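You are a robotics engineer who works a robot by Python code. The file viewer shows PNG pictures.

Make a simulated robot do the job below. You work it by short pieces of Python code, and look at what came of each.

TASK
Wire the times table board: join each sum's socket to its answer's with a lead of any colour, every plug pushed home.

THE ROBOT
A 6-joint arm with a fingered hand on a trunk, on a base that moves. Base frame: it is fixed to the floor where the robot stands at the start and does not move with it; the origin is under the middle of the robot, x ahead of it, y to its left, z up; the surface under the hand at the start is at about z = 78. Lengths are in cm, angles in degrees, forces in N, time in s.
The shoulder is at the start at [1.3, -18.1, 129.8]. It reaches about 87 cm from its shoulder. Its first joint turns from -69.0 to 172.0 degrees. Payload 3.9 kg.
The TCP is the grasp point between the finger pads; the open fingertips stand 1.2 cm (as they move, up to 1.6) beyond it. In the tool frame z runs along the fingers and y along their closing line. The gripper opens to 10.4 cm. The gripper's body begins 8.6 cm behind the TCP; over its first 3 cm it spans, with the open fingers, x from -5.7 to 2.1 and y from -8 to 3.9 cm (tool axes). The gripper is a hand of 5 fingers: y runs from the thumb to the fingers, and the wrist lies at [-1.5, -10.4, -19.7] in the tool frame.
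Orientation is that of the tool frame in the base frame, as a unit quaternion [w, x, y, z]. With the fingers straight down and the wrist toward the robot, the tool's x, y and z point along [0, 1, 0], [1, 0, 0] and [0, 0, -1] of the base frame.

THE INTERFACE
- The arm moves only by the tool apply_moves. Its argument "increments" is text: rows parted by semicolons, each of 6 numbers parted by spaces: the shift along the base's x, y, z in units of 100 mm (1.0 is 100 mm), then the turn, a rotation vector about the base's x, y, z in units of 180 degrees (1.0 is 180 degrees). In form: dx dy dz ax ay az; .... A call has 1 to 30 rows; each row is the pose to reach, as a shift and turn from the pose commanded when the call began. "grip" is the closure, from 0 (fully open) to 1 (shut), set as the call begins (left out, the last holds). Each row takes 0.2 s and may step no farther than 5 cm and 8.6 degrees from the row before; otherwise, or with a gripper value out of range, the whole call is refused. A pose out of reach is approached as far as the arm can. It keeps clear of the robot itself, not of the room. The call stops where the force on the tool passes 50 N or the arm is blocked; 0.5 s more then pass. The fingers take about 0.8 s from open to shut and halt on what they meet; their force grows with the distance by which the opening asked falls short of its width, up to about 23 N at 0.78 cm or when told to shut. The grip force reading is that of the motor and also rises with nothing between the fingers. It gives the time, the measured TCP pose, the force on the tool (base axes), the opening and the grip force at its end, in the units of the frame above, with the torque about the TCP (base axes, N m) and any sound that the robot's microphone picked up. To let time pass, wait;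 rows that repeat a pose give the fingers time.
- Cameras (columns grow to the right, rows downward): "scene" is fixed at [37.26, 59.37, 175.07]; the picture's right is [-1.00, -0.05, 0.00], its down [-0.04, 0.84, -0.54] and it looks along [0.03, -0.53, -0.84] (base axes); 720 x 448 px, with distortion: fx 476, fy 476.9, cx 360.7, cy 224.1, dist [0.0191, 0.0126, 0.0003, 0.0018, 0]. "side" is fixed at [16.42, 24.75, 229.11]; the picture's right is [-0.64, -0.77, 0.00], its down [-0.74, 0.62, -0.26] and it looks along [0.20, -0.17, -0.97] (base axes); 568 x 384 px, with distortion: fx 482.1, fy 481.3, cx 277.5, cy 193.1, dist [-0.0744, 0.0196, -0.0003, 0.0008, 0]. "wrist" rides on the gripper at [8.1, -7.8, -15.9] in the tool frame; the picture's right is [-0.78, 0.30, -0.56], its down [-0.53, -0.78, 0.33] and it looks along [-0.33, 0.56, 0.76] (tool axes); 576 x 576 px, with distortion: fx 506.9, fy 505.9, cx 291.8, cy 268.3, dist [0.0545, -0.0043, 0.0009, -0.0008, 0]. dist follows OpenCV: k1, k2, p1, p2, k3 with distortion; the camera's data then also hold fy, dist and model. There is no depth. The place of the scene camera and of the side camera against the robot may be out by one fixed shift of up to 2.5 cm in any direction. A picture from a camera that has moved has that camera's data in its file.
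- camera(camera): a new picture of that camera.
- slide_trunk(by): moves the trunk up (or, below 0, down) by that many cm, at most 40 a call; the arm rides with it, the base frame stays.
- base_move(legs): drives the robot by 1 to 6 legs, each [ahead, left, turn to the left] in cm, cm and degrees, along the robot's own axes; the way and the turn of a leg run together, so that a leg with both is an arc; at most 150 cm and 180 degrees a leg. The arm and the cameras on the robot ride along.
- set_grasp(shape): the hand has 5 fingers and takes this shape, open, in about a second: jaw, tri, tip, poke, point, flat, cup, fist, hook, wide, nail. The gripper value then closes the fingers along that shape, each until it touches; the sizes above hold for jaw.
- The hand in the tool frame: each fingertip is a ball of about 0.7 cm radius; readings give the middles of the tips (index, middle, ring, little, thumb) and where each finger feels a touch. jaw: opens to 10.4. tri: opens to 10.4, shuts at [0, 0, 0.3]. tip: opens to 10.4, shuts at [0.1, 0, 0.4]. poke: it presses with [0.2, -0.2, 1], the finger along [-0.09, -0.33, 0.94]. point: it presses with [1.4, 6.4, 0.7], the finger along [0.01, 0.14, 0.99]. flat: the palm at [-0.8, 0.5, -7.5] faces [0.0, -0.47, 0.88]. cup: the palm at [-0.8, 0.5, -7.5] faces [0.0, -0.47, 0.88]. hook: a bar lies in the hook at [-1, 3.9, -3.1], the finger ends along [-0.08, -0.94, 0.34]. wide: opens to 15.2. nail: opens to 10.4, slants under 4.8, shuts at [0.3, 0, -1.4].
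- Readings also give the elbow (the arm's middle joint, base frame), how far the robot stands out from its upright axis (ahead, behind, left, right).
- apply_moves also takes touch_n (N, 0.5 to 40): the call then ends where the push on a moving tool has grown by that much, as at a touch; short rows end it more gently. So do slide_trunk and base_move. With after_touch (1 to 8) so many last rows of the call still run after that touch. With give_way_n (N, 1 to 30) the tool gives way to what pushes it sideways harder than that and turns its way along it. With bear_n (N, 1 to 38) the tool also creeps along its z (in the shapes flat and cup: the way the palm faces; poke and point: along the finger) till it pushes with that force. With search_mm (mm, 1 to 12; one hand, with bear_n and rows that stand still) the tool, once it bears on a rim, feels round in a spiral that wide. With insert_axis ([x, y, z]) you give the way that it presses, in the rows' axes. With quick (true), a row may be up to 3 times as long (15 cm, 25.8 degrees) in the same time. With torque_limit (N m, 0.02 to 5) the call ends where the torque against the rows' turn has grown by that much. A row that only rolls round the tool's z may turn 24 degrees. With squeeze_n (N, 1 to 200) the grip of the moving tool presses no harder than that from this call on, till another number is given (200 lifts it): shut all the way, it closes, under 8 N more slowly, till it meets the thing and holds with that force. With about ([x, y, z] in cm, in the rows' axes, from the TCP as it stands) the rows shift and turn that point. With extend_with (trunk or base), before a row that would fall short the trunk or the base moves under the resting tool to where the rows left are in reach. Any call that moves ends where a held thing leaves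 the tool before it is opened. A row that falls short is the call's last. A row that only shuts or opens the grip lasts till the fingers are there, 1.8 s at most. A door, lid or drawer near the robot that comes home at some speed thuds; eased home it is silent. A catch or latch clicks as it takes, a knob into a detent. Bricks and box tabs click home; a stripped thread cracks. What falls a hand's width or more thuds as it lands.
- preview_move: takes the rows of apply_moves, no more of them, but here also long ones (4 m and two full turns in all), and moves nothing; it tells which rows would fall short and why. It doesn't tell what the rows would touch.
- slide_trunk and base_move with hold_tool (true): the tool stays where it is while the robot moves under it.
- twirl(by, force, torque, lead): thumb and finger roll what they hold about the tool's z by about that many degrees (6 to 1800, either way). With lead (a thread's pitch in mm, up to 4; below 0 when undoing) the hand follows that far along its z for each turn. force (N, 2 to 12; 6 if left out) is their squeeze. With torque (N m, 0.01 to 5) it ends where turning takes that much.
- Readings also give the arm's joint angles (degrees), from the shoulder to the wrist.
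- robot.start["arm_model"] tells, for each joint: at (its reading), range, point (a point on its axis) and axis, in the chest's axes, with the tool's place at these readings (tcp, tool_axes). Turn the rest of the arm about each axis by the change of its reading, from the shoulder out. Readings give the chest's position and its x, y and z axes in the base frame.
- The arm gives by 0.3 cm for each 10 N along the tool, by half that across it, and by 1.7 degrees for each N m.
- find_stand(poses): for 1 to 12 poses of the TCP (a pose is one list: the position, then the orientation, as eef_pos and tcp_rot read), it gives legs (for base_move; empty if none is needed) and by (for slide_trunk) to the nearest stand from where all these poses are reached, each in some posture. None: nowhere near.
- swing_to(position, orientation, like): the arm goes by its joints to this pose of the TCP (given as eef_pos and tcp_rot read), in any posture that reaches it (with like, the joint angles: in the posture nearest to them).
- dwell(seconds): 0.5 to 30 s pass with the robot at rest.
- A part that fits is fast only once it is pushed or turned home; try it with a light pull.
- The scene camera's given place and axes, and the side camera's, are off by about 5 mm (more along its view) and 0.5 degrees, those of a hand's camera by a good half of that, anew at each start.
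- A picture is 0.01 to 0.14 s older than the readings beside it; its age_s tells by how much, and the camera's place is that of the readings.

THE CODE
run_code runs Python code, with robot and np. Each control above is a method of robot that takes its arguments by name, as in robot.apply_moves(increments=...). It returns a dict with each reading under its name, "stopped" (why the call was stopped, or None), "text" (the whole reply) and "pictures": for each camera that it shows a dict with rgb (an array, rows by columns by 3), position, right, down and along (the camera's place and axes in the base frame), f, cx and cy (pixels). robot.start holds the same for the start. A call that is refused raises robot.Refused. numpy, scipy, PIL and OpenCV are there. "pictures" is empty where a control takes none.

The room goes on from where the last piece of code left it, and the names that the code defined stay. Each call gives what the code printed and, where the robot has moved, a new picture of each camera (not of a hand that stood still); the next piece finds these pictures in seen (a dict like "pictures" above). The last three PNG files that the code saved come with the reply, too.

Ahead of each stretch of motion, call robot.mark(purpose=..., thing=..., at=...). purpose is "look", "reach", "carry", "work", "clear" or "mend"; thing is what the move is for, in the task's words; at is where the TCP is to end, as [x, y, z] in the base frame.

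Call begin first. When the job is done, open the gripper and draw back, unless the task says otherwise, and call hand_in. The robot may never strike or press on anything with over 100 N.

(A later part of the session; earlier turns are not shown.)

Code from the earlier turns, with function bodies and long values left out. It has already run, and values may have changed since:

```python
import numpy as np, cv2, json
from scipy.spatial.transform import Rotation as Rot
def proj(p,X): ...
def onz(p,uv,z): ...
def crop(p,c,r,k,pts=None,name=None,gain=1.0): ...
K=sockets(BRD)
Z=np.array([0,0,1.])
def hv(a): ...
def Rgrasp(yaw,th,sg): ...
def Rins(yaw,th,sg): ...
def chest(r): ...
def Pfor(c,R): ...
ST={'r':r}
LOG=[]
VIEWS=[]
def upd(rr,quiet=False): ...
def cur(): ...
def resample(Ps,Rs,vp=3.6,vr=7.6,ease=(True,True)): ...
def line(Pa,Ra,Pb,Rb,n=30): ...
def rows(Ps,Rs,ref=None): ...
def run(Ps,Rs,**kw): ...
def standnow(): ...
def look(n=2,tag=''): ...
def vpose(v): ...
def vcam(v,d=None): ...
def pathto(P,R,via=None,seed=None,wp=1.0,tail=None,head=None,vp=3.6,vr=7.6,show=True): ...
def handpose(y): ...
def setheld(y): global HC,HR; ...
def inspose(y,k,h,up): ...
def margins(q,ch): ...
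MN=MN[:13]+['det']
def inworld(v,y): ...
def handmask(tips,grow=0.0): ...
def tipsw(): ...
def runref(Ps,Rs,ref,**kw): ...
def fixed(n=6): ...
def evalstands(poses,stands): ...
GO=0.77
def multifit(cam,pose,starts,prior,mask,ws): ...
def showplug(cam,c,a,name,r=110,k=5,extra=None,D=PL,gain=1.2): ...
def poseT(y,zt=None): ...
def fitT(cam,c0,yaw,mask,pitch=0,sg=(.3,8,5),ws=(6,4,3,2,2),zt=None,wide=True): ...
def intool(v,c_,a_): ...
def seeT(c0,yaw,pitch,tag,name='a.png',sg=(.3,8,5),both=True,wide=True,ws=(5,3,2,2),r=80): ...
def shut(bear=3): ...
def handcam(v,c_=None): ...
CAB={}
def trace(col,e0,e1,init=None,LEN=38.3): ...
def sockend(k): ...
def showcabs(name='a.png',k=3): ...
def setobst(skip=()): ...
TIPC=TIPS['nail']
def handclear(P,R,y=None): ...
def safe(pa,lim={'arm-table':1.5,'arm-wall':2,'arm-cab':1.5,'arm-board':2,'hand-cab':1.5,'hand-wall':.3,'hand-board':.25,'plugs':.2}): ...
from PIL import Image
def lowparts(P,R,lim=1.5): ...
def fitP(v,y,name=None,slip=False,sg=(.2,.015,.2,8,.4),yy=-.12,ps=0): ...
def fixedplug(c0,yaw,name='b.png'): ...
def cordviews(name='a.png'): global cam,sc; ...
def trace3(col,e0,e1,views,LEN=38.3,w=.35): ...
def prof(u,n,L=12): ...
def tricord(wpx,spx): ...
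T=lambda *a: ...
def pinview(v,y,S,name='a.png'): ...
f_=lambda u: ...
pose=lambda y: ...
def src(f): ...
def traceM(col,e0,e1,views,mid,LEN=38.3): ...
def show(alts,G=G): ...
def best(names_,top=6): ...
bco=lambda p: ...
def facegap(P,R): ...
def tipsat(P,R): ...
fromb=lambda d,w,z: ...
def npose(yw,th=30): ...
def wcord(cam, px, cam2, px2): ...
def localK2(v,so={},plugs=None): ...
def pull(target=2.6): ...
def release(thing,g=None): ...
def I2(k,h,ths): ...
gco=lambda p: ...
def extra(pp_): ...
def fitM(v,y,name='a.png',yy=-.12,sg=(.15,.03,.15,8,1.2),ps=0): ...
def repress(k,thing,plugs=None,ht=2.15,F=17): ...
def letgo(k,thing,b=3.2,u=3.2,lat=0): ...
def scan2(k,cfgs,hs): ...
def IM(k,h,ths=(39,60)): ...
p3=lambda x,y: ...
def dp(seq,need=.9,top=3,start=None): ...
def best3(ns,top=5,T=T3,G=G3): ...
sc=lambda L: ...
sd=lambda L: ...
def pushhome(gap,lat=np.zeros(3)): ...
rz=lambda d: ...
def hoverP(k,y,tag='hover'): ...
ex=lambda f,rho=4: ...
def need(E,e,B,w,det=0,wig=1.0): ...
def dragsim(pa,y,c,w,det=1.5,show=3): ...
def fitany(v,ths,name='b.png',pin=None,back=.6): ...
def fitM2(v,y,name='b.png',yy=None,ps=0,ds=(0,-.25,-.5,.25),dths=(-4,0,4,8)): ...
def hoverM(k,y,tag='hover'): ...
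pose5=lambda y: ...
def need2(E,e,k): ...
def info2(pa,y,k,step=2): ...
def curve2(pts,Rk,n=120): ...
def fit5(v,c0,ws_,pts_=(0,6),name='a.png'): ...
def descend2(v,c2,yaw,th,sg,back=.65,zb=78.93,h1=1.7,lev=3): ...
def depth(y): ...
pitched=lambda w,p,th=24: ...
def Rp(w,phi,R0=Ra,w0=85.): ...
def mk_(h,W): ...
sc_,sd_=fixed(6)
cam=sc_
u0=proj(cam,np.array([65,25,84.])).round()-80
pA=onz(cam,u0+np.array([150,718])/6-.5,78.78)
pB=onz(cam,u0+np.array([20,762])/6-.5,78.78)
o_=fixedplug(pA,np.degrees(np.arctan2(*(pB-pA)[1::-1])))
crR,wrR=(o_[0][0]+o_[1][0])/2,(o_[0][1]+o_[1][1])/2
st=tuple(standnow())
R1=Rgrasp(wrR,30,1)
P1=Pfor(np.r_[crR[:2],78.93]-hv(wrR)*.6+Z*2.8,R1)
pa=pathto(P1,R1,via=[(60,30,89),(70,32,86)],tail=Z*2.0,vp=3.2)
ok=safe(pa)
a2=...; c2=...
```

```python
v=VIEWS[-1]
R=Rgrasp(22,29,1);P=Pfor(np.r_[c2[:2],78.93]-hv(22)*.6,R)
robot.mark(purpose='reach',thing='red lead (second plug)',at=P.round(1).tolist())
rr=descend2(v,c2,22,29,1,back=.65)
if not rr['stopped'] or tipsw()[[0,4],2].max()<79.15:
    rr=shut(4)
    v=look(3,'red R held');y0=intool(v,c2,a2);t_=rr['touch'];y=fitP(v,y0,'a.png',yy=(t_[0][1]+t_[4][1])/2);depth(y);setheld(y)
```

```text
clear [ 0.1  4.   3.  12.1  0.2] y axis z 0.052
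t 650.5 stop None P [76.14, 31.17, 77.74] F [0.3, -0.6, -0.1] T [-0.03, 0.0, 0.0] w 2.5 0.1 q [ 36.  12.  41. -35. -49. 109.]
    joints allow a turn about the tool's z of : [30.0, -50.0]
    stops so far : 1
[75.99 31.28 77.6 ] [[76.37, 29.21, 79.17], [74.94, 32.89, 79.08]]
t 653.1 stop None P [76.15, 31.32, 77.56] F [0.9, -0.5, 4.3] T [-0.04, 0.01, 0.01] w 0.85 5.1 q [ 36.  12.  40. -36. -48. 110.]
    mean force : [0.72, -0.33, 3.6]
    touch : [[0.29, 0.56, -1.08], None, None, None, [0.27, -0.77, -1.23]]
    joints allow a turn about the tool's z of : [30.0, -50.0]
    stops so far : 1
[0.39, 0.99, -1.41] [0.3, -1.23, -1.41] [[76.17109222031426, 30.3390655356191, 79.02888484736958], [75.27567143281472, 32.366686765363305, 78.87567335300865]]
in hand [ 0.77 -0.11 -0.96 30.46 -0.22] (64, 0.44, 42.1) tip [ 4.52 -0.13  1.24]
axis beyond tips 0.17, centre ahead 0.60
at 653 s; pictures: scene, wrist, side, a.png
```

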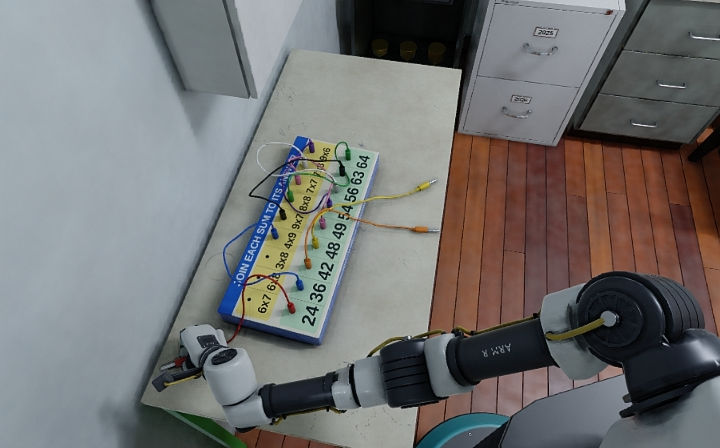

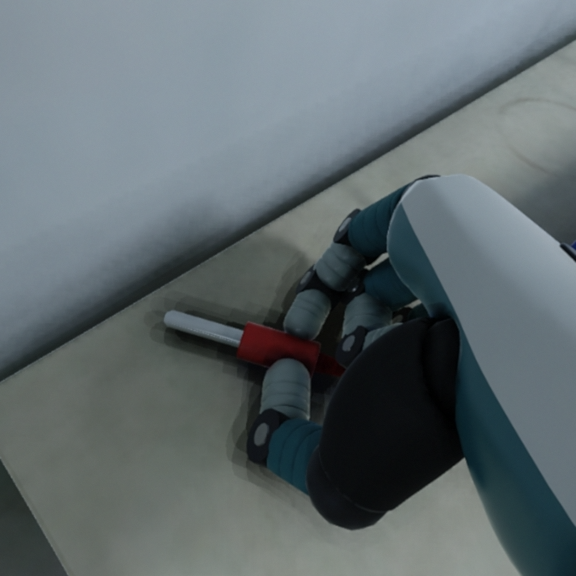

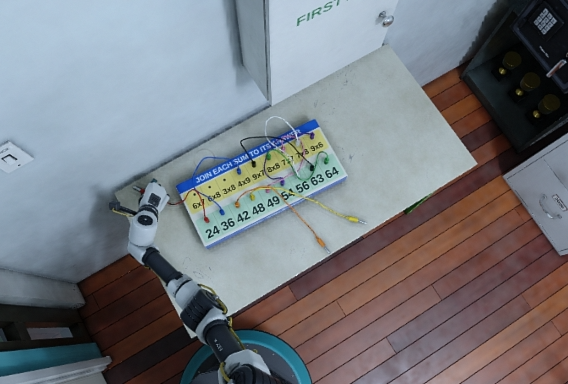

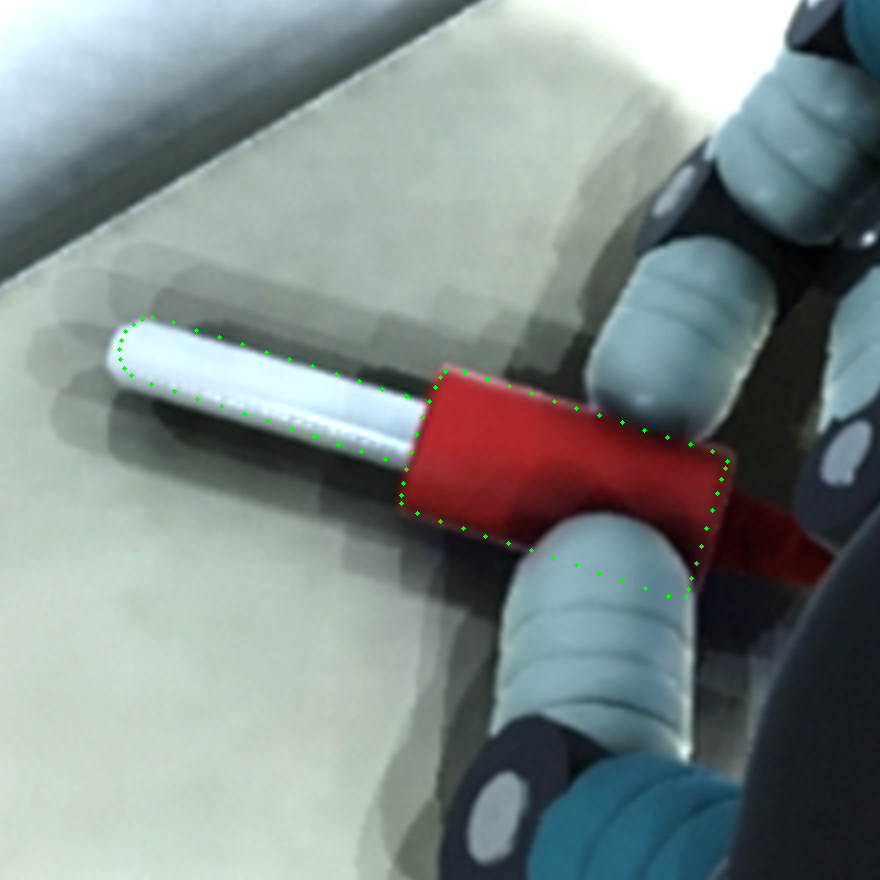

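```python
Pa,Ra=cur();Pb=Pa+Z*1.6-hv(22)*.4
robot.mark(purpose='carry',thing='red lead to the 3x8 socket',at=Pb.round(1).tolist())
rr=run(*resample(*line(Pa,Ra,Pb,Ra),vp=.8),squeeze_n=5);print(rr['fingertips'][0],rr['fingertips'][4])
v=look(3,'red R lifted');t_=rr['touch'];y=fitP(v,y,'a.png',yy=(t_[0][1]+t_[4][1])/2);depth(y)
for L_ in LOG:
    t_=L_.get('touch')
    if t_ and t_[0] and t_[4] and 1<L_['gripper_force']<7 and abs(L_['contact_force'][2])<1.5 and L_['grip_width']>.5:
        f_=np.array(L_['fingertips']);d_=(np.array(t_[0])+t_[4]-f_[0]-f_[4])/2;print('%.0f'%L_['clock'],'%.2f/%.2f'%(d_[2],d_[0]),L_['grip_width'],end=' | ')
```

```text
t 654.5 stop None P [75.78, 30.87, 78.91] F [0.1, -0.2, 0.1] T [-0.01, 0.03, 0.01] w 0.83 5.1 q [ 35.  12.  46. -33. -52. 106.]
    touch : [[0.25, 0.5, -0.97], None, None, None, [0.2, -0.76, -1.23]]
    joints allow a turn about the tool's z of : [40.0, -50.0]
    stops so far : 1
[0.39, 0.99, -1.41] [0.3, -1.23, -1.41]
in hand [ 0.75 -0.13 -0.91 29.2  -0.17] (62, 0.42, 42.7) tip [ 4.55 -0.15  1.21]
axis beyond tips 0.24, centre ahead 0.59
18 0.15/-0.03 0.88 | 33 0.09/-0.03 0.88 | 35 0.11/-0.04 0.88 | 37 0.10/0.02 0.86 | 41 0.09/-0.05 0.88 | 45 0.08/-0.17 0.79 | 70 0.12/-0.03 0.94 | 72 0.04/-0.05 0.94 | 76 0.08/-0.03 0.94 | 109 0.12/0.09 0.92 | 113 0.19/0.11 0.86 | 117 0.29/-0.04 0.73 | 148 0.15/0.09 0.89 | 151 0.03/0.07 0.88 | 154 0.00/0.11 0.88 | 185 0.18/-0.08 0.78 | 187 0.11/-0.09 0.78 | 213 0.24/-0.03 0.52 | 218 0.23/-0.02 0.53 | 220 0.29/-0.00 0.53 | 222 0.25/-0.03 0.53 | 223 0.25/-0.04 0.53 | 230 0.24/0.03 0.53 | 233 0.23/0.01 0.53 | 238 0.27/0.04 0.53 | 242 0.33/-0.02 0.53 | 243 0.32/-0.01 0.53 | 245 0.30/-0.02 0.52 | 291 0.18/0.08 0.78 | 294 0.20/-0.11 0.7 | 320 0.34/-0.12 0.77 | 322 0.28/-0.13 0.77 | 369 0.06/-0.08 0.93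 | 370 0.11/0.04 0.93 | 372 0.18/0.01 0.93 | 376 0.12/0.04 0.82 | 413 0.17/-0.02 0.9 | 416 0.21/0.06 0.89 | 418 0.19/0.03 0.89 | 456 0.32/-0.12 0.67 | 459 0.41/-0.10 0.62 | 460 0.24/-0.09 0.62 | 462 0.24/-0.04 0.62 | 481 0.07/-0.12 0.85 | 486 0.11/-0.16 0.84 | 488 0.26/0.04 0.82 | 510 0.14/-0.04 1.01 | 514 0.16/-0.01 1.01 | 520 0.68/-0.21 0.92 | 524 0.53/-0.20 0.91 | 541 0.11/-0.02 0.87 | 542 0.15/-0.06 0.87 | 575 0.14/-0.04 0.88 | 581 0.14/0.01 0.88 | 582 0.12/0.05 0.88 | 618 0.08/-0.07 0.84 | 621 0.07/-0.01 0.84 | 627 0.05/-0.06 0.84 | 632 0.07/0.07 0.84 | 633 0.12/-0.02 0.84 | 636 0.08/-0.03 0.84 | 654 0.31/-0.12 0.83 |
at 654 s; pictures: scene, wrist, side, a.png
```

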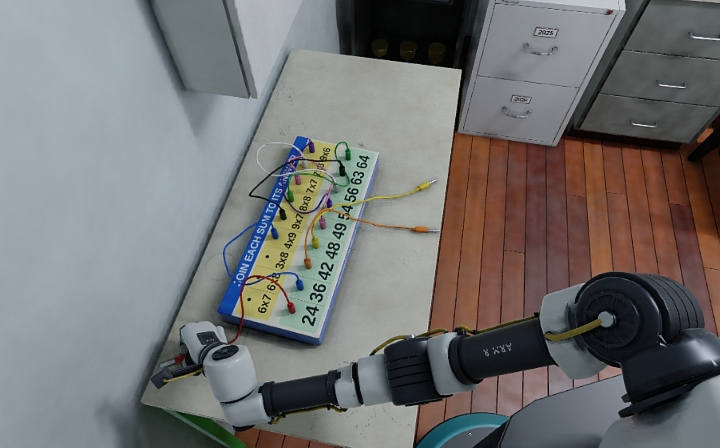

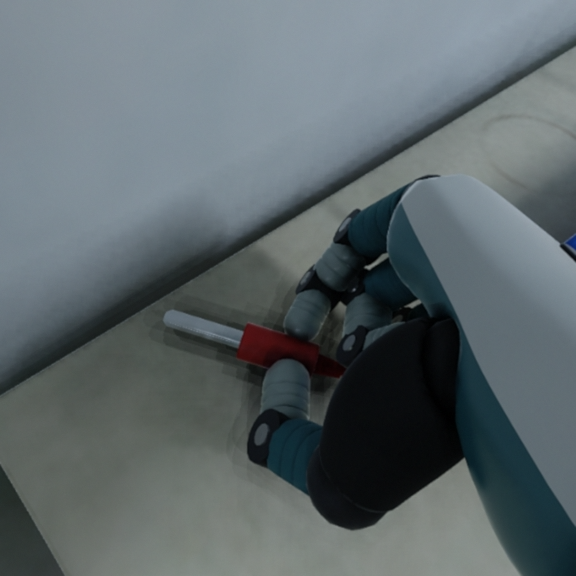

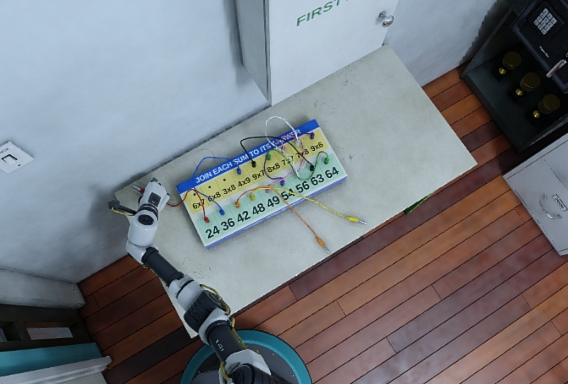

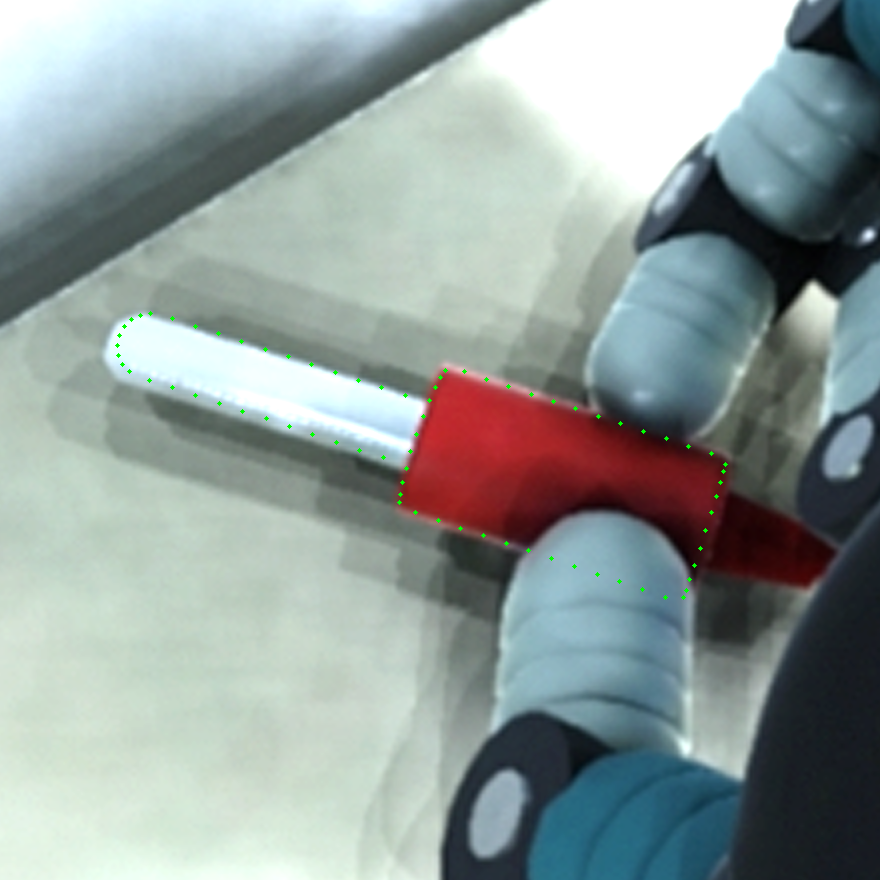

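```python
Pa,Ra=cur();cw,aw=inworld(v,y);dz=cw[2]-78.8;print(dz,aw)
robot.mark(purpose='mend',thing='red lead: pinch the second plug deeper',at=(Pa-Z*(dz+.2)).round(1).tolist())
rr=run(*resample(*line(Pa,Ra,Pa-Z*dz,Ra),vp=.7))
Pa,Ra=cur();rr=upd(robot.apply_moves(increments=rows([Pa],[Ra]),grip=GO))
Pa,Ra=cur();rr=upd(robot.apply_moves(increments=rows([Pa-Z*h for h in(.12,.24,.34,.44)],[Ra]*4),touch_n=2.5));print(tipsw()[[0,4]])
v=look(2,'regrip');yT,qq=fitT(vcam(v),cw,22,handmask(v['tips'],.06)[0],0,(.3,6,1));c2,a2=poseT(yT);print(yT,qq,intool(v,c2,a2));showplug(vcam(v),c2,a2,'a.png',90,5)
```

```text
1.3008700310056867 [ 0.93  0.37 -0.  ]
t 655.8 stop None P [75.72, 31.05, 77.71] F [0.4, 0.3, 0.2] T [-0.02, -0.04, -0.01] w 0.83 5.0 q [ 35.  12.  43. -35. -49. 108.]
    touch : [[0.14, 0.6, -1.05], None, None, None, [0.12, -0.75, -1.25]]
    joints allow a turn about the tool's z of : [30.0, -50.0]
    stops so far : 1
t 657.2 stop None P [75.69, 31.05, 77.75] F [1.0, 0.8, -0.2] T [0.05, 0.01, 0.0] w 2.4 0.1 q [ 35.  12.  43. -35. -49. 108.]
    mean force : [0.0, 0.26, 0.0]
    joints allow a turn about the tool's z of : [30.0, -50.0]
    stops so far : 1
t 658.7 stop stopped in row 4: the force on the tool changed by as much as was asked; the commanded pose now lies on the row's line, as far along as the tool got P [75.72, 31.17, 77.55] F [1.1, 0.6, 1.7] T [0.03, 0.06, -0.05] w 2.37 0.1 q [ 36.  12.  42. -35. -49. 109.]
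    touch : [None, None, None, None, [-0.23, -2.15, -0.76]]
    joints allow a turn about the tool's z of : [30.0, -50.0]
    stops so far : 1
    stopped in row 4 : the force on the tool changed by as much as was asked; the commanded pose now lies on the row's line, as far along as the tool got
[[76.02 29.31 78.9 ]
 [74.39 32.88 78.88]]
[76.01 31.61 25.59 -1.  ] (71, 0.38, 46.6) [ 1.12 -0.19 -0.82 27.98 -3.95]
at 659 s; pictures: scene, wrist, side, a.png
```

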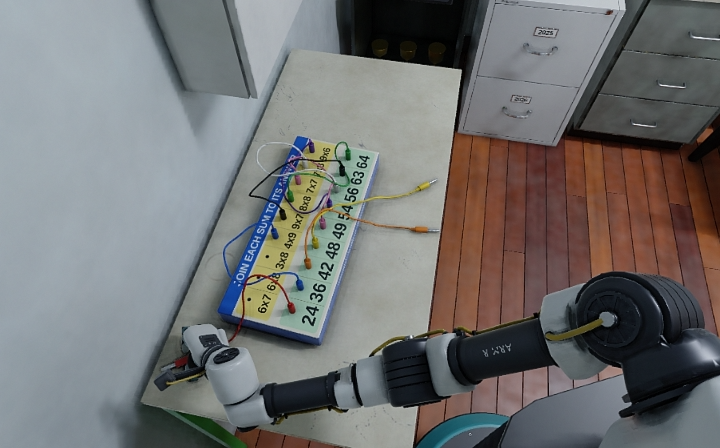

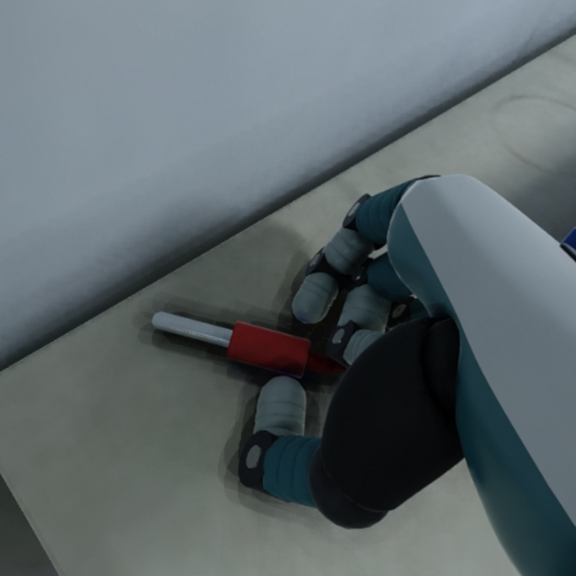

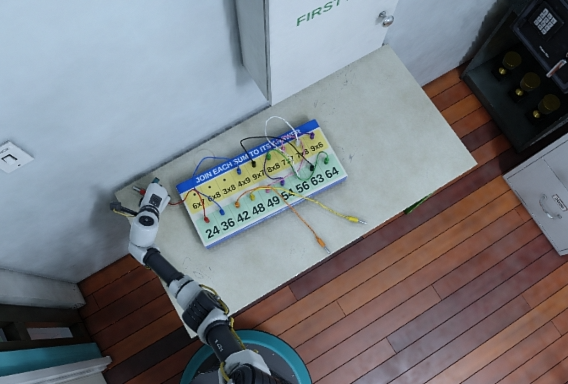

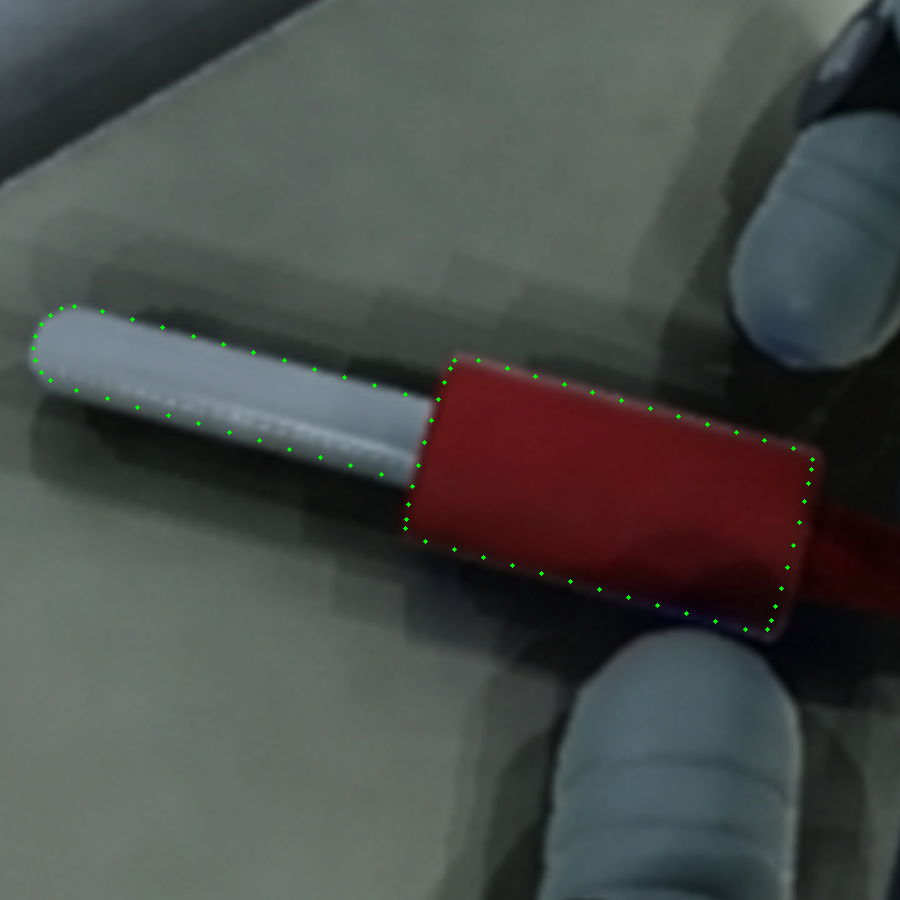

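```python
ref=vpose(v);R=Rgrasp(24.5,23.5,1);ax=np.cross(-R[:,1],-Z);R=Rot.from_rotvec(ax/np.linalg.norm(ax)*np.radians(3)).as_matrix()@R
tp=ref[0]+ref[1]@TIPC;g=c2-hv(25)*.7;g[2]=tp[2]+.02;P=Pfor(g,R);print(g-tp,handclear(P,R))
a=line(*ref,P,R,3)
rr=runref(a[0][1:]+np.array([Z*.08,Z*0]),a[1][1:],ref)
rr=shut(4.5)
v=look(3,'red R held 2');y0=intool(v,c2,a2);t_=rr['touch'];y=fitP(v,y0,'a.png',yy=(t_[0][1]+t_[4][1])/2);depth(y);setheld(y)
```

```text
[0.35 0.19 0.02] [ 0.03  3.75  3.22 12.63  0.49]
t 659.6 stop None P [75.93, 31.08, 77.56] F [-0.7, -1.5, 3.0] T [0.07, 0.06, 0.01] w 2.36 0.0 q [ 39.  12.  39. -34. -50. 102.]
    touch : [None, None, None, None, [-0.33, -2.23, -0.75]]
    joints allow a turn about the tool's z of : [20.0, -60.0]
    stops so far : 1
t 661.9 stop None P [75.96, 31.18, 77.31] F [-2.0, 0.4, 3.8] T [0.03, 0.01, 0.04] w 0.94 5.1 q [ 39.  12.  38. -34. -50. 103.]
    mean force : [-1.59, 0.73, 3.93]
    touch : [[0.37, 0.53, -1.4], None, None, None, [0.18, -0.95, -1.4]]
    joints allow a turn about the tool's z of : [20.0, -50.0]
    stops so far : 1
[0.3, 1.17, -1.43] [0.3, -1.3, -1.65] [[76.14627932677065, 30.07152407697993, 78.80679027939878], [75.02226951375991, 32.281227926476426, 78.86256516421192]]
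in hand [ 1.01 -0.21 -1.44 24.89 -0.17] (69, 0.5, 43.9) tip [ 4.95 -0.22  0.39]
axis beyond tips -0.21, centre ahead 0.69
at 662 s; pictures: scene, wrist, side, a.png
```

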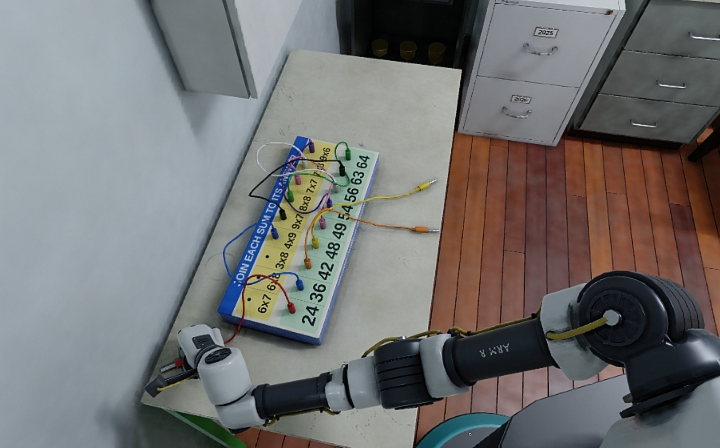

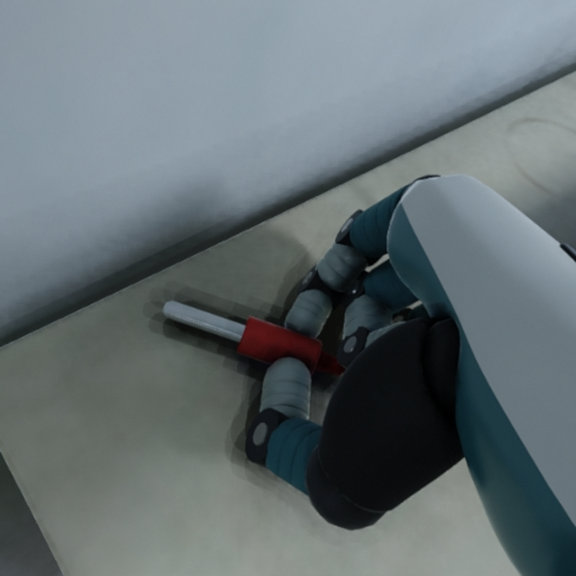

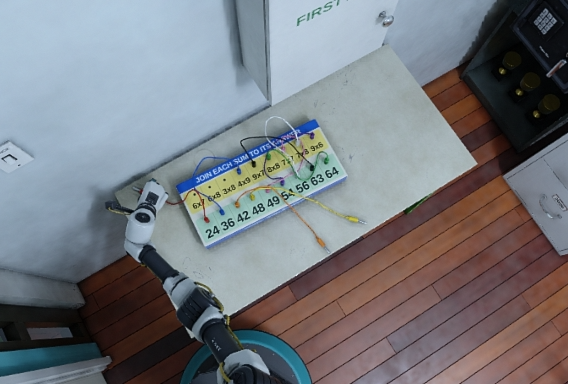

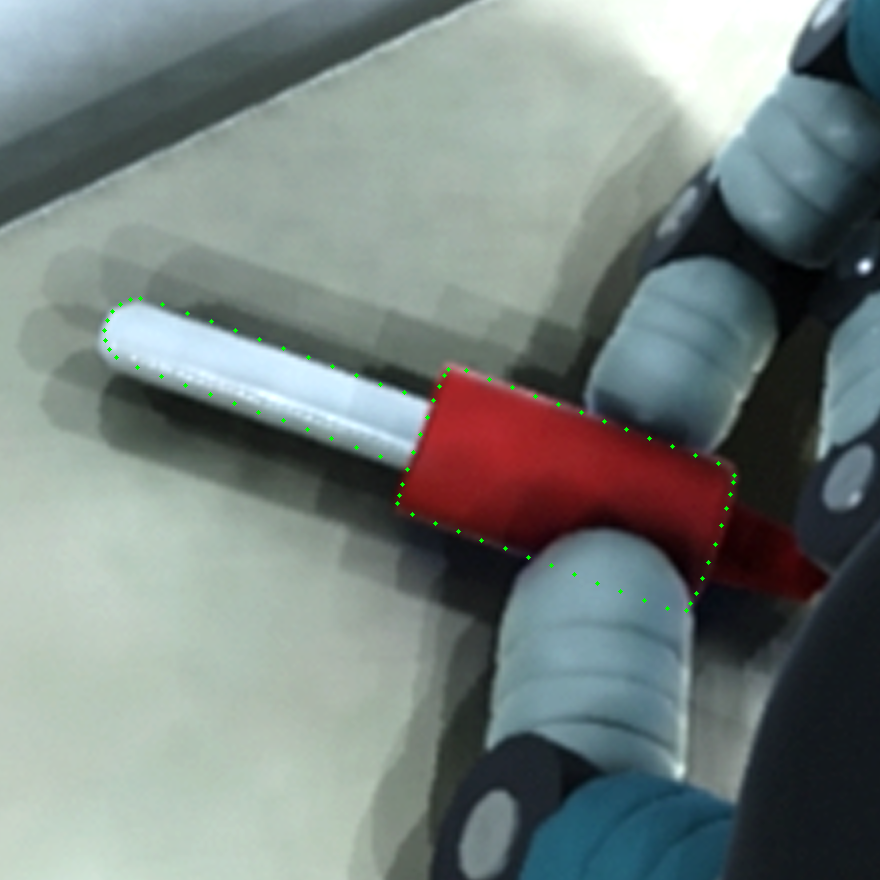

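```python
setobst(skip=('red',))
for h in(-125,-118,-110):
    ps=[inspose(y,2,h,u) for u in(.8,-3.2)];s1,q1=evalstands(ps,[tuple(standnow())]);print(h,s1.ravel().round(1),q1[1,0].round(),handclear(*ps[1]).round(1),dict(zip(MN,margins(q1[1],chest(ST['r']))[0].round(1).tolist())))
Ph,Rh=inspose(y,2,-120,.8)
pa=pathto(Ph,Rh,head=Z*2.5-hv(24)*.8,via=[(71,27.5,89),(65.5,17,94.5)],tail=Z*4+hv(60)*.8,vp=2.4,vr=6);print(safe(pa));info2(pa,y,9)
```

```text
-125 [2.2 1. ] [ 39.  22.  26. -56. -75.  34.] [ 4.  10.2  1.2  3.  -0.6] {'arm-table': 4.0, 'arm-wall': 13.4, 'arm-cab': 34.5, 'arm-board': 2.0, 'hand-table': 0.9, 'hand-wall': 10.4, 'hand-cab': 27.4, 'hand-board': -4.1, 'self': 7.5, 'plugs': -0.7, 'joint': 24.0, '-j6': 75.3, 'elbow': 26.0, 'det': 22.5}
-118 [2.1 0.8] [ 31.  23.  39. -53. -73.  28.] [ 4.  10.5  1.2  3.3 -1.2] {'arm-table': 3.8, 'arm-wall': 15.8, 'arm-cab': 34.4, 'arm-board': 1.4, 'hand-table': 0.9, 'hand-wall': 10.7, 'hand-cab': 27.5, 'hand-board': -4.1, 'self': 6.5, 'plugs': -1.2, 'joint': 37.2, '-j6': 73.1, 'elbow': 39.2, 'det': 30.3}
-110 [1.9 0.5] [ 24.  25.  50. -51. -69.  24.] [ 4.  10.6  1.2  3.3 -1.8] {'arm-table': 3.7, 'arm-wall': 17.7, 'arm-cab': 34.2, 'arm-board': 0.5, 'hand-table': 0.9, 'hand-wall': 10.8, 'hand-cab': 27.6, 'hand-board': -4.1, 'self': 6.2, 'plugs': -1.4, 'joint': 45.9, '-j6': 69.1, 'elbow': 49.8, 'det': 33.0}
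q0 [ 36.  13.  47. -30. -55.  98.] q1 [ 31.  26.  56. -48. -84.  16.]
arm-table 9.5, arm-wall 13.6, arm-cab 31.8, arm-board 9.3, hand-table 2.3, hand-wall 2.8, hand-cab 22.6, hand-board 3.5, self 4.4, plugs 4.1, joint 27.3, -j6 54.9, elbow 46.8, det 28.1
[[75.2, 30.9, 79.8], [74.1, 29.9, 83.7], [72.4, 28.5, 87.1], [70.5, 26.3, 90.0], [68.7, 23.2, 92.3], [66.9, 19.6, 93.8], [65.1, 15.8, 94.4], [63.2, 12.2, 93.7]]
21 rows; preview: every row is in reach
True
[75.7 31.1 78.1] exit [-0.91 -0.42  0.02] need 28.3 brg 24 anchor in tool [-0.74  0.01 -0.67] tipz 79.7 [ 0.6  3.8  3.1 12.5  8.7]
[74.8 30.5 81.6] exit [-0.89 -0.44  0.11] need 25.8 brg 24 anchor in tool [-0.87 -0.02 -0.48] tipz 82.8 [ 4.   4.3  4.  13.   8.1]
[73.3 29.4 85.3] exit [-0.85 -0.44  0.29] need 23.4 brg 23 anchor in tool [-0.98 -0.12 -0.16] tipz 85.6 [ 7.6  5.   6.1 14.5  8.7]
[71.5 27.5 88.6] exit [-0.78 -0.41  0.47] need 21.4 brg 21 anchor in tool [-0.94 -0.28  0.19] tipz 87.9 [10.8  5.9  7.8 14.6  8.7]
[69.5 24.7 91.3] exit [-0.69 -0.36  0.63] need 20.5 brg 14 anchor in tool [-0.73 -0.49  0.47] tipz 89.6 [13.3  6.7  9.  14.3  9.1]
[67.7 21.2 93.3] exit [-0.57 -0.29  0.77] need 20.9 brg 2 anchor in tool [-0.38 -0.71  0.6 ] tipz 90.6 [15.2  7.4 10.1 12.4  7.1]
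[65.8 17.2 94.3] exit [-0.42 -0.21  0.88] need 22.2 brg -16 anchor in tool [ 0.02 -0.85  0.52] tipz 90.9 [16.1  8.  11.1 11.1  5.7]
[64.  13.6 94.1] exit [-0.26 -0.12  0.96] need 23.5 brg -35 anchor in tool [ 0.34 -0.9   0.28] tipz 90.0 [15.8  8.8 10.8 10.5  4.2]
[62.1 10.1 93.1] exit [-0.08 -0.04  1.  ] need 24.1 brg -51 anchor in tool [ 0.53 -0.85 -0.05] tipz 88.5 [13.5  9.8  9.7  8.8  4.1]
[61.1  8.3 90.3] exit [ 0. -0.  1.] need 23.1 brg -59 anchor in tool [ 0.46 -0.84 -0.3 ] tipz 85.7 [ 9.8 10.4  6.4  5.6  1.8]
[60.9  8.  88.6] exit [ 0. -0.  1.] need 22.4 brg -60 anchor in tool [ 0.36 -0.85 -0.38] tipz 83.9 [ 8.  10.5  4.8  4.3  0.4]
at 662 s; pictures: scene, wrist, side
```

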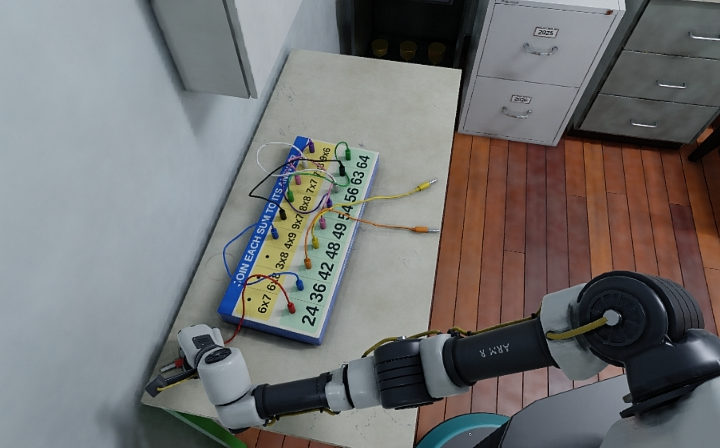

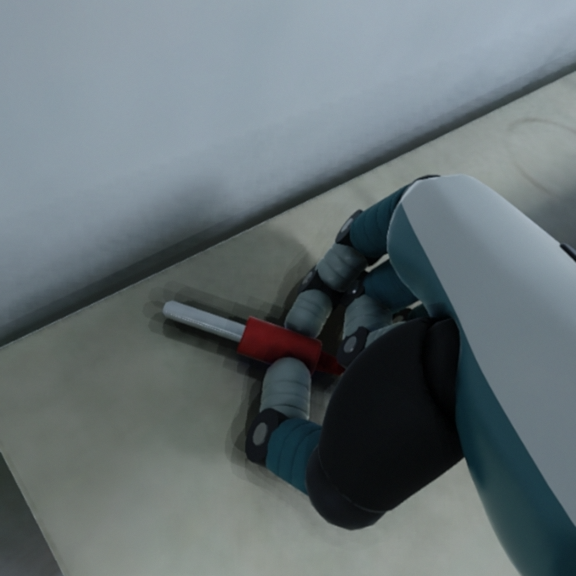

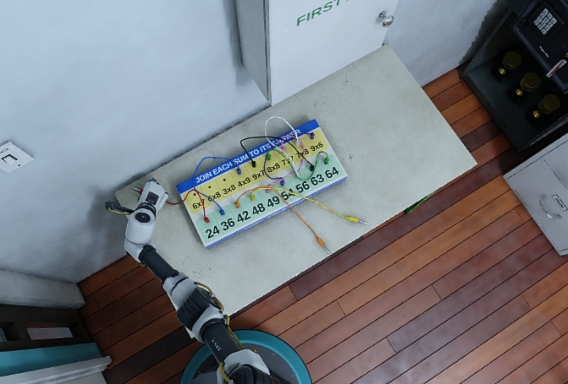

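```python
Ph,Rh=inspose(y,2,-122,.9)
pa=pathto(Ph,Rh,head=Z*2.5-hv(24)*.8,via=[(71.5,27.5,89),(66,17,94.5)],tail=Z*4+hv(60)*.8,vp=2.2,vr=6,show=False)
if safe(pa):
    robot.mark(purpose='carry',thing='red lead to the 3x8 socket',at=Ph.round(1).tolist())
    rr=run(*pa,squeeze_n=5)
    v,y,KL=hoverP(2,y);depth(y)
```

```text
22 rows; preview: every row is in reach
t 666.8 stop None P [60.86, 7.92, 88.47] F [-0.3, 0.3, -0.4] T [0.01, 0.02, 0.0] w 0.74 3.0 q [ 31.  24.  49. -50. -82.  22.]
    touch : [[0.3, 0.46, -1.08], None, None, None, [0.17, -0.85, -1.09]]
    joints allow a turn about the tool's z of : [30.0, -80.0]
    stops so far : 1
touch [0.3, 0.46, -1.08] [0.17, -0.85, -1.09] mid -0.19 tipsmid -0.18
in hand [ 0.91 -0.15 -1.18 26.44 -0.35] (49, 0.66, 27.0) tip [ 4.8  -0.17  0.76]
socket px off {1: [-3.7, -0.9]}
54 [-2.1  1.2] (29, 0.29, 24.7); 7x7 [-3.8 -3.2] (30, 0.38, 21.2); 49 [-2.2  0.6] (41, 0.47, 28.4); 56 [-0.3 -3.3] (28, 0.25, 20.7); 48 [-3.2  0.3] (34, 0.26, 29.0); 
corr [-0.02  0.12  0.    0.23  0.03  0.11] res [[-0.2, -0.0], [-0.0, -1.8], [1.9, 2.1], [-0.1, -0.8], [-1.7, 2.6], [0.5, 0.1]]
tip-S [-0.28 -0.42  0.75] [-0.01 -0.02 -1.  ]
axis beyond tips -0.01, centre ahead 0.57
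at 667 s; pictures: scene, wrist, side, b.png, a.png
```

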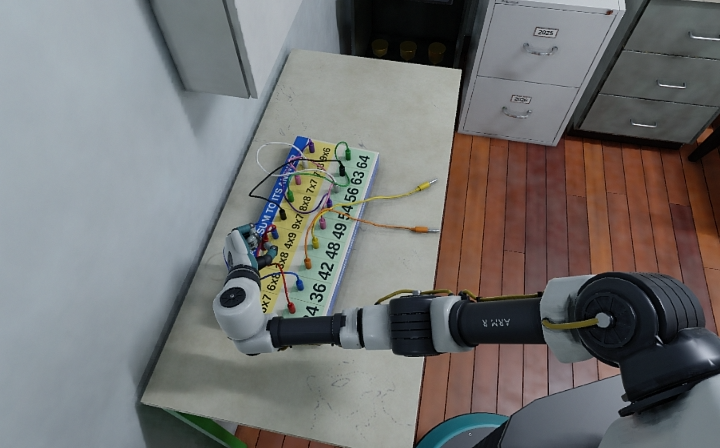

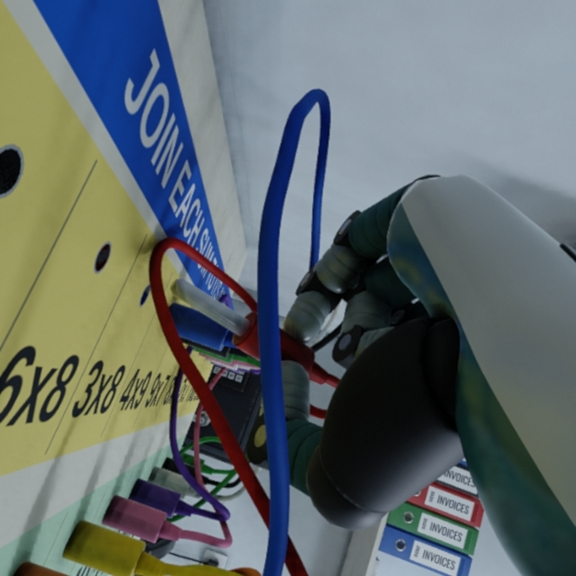

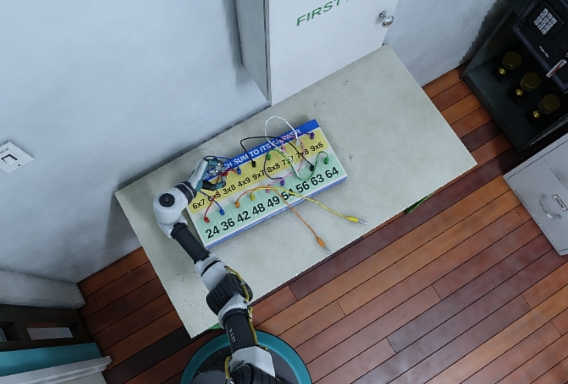

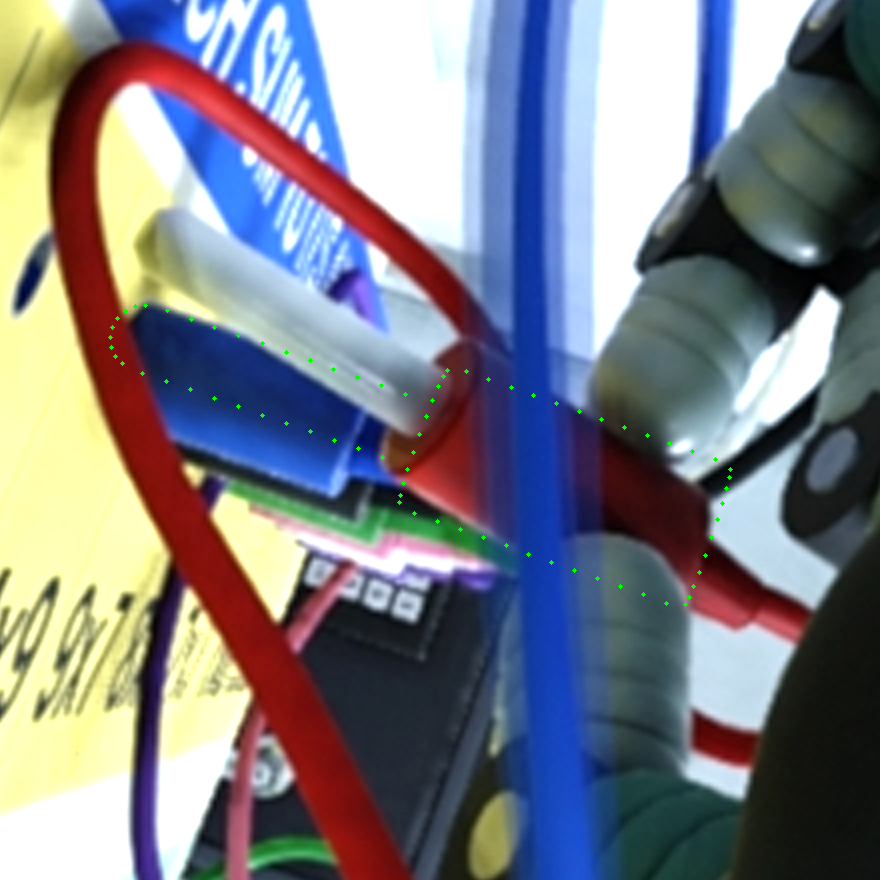

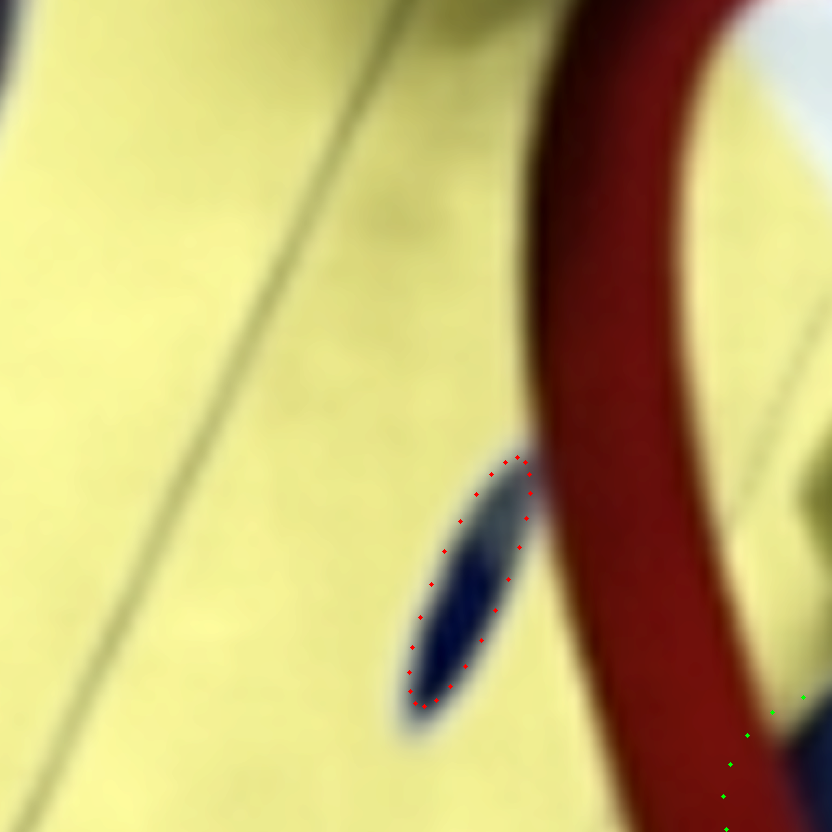

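```python
v=look(3,'red hover again');Image.fromarray(cv2.resize(np.clip(v['rgb']*1.35,0,255).astype(np.uint8),None,fx=2,fy=2,interpolation=cv2.INTER_CUBIC)).save('a.png')
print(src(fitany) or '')
sc_,sd_=fixed(5)
ims=[crop(c_,proj(c_,np.array([60,12,88.])),60,8,gain=1.3)[0] for c_ in(sc_,sd_)];Image.fromarray(np.hstack(ims)).save('c.png')
cam=handcam(v);mk=handmask(v['tips'],.06);res=[]
for th in(-15,-8,0,8,15):
    y0=np.array([.3+.6*np.cos(np.radians(th)),-.17,-1.2+.6*np.sin(np.radians(th)),th,0]);res.append(multifit(cam,handpose,[y0],lambda z:(z-y0)/(.25,.03,.25,8,1.5),mk[0],(5,3,2,2)));print(th,*res[-1])
yb=max(res,key=lambda a:a[1][2])[0];showplug(cam,*handpose(yb),'b.png',110,4,gain=1.3);
```

```text
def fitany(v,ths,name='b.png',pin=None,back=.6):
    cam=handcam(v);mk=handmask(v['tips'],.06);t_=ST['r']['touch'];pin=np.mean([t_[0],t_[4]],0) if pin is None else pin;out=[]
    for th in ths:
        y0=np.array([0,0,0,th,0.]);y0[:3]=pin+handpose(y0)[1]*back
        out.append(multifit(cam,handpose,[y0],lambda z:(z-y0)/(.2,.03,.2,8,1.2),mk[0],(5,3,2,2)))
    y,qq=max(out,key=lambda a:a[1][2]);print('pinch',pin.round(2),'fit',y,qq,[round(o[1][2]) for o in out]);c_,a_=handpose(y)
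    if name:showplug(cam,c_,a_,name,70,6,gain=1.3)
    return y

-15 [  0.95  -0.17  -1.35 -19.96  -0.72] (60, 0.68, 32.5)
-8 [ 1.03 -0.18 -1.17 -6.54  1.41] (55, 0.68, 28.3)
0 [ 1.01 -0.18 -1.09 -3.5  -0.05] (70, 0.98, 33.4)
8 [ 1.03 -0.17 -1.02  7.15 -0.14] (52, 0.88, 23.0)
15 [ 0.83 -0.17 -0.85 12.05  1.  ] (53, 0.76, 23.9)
at 667 s; pictures: a.png, c.png, b.png
```

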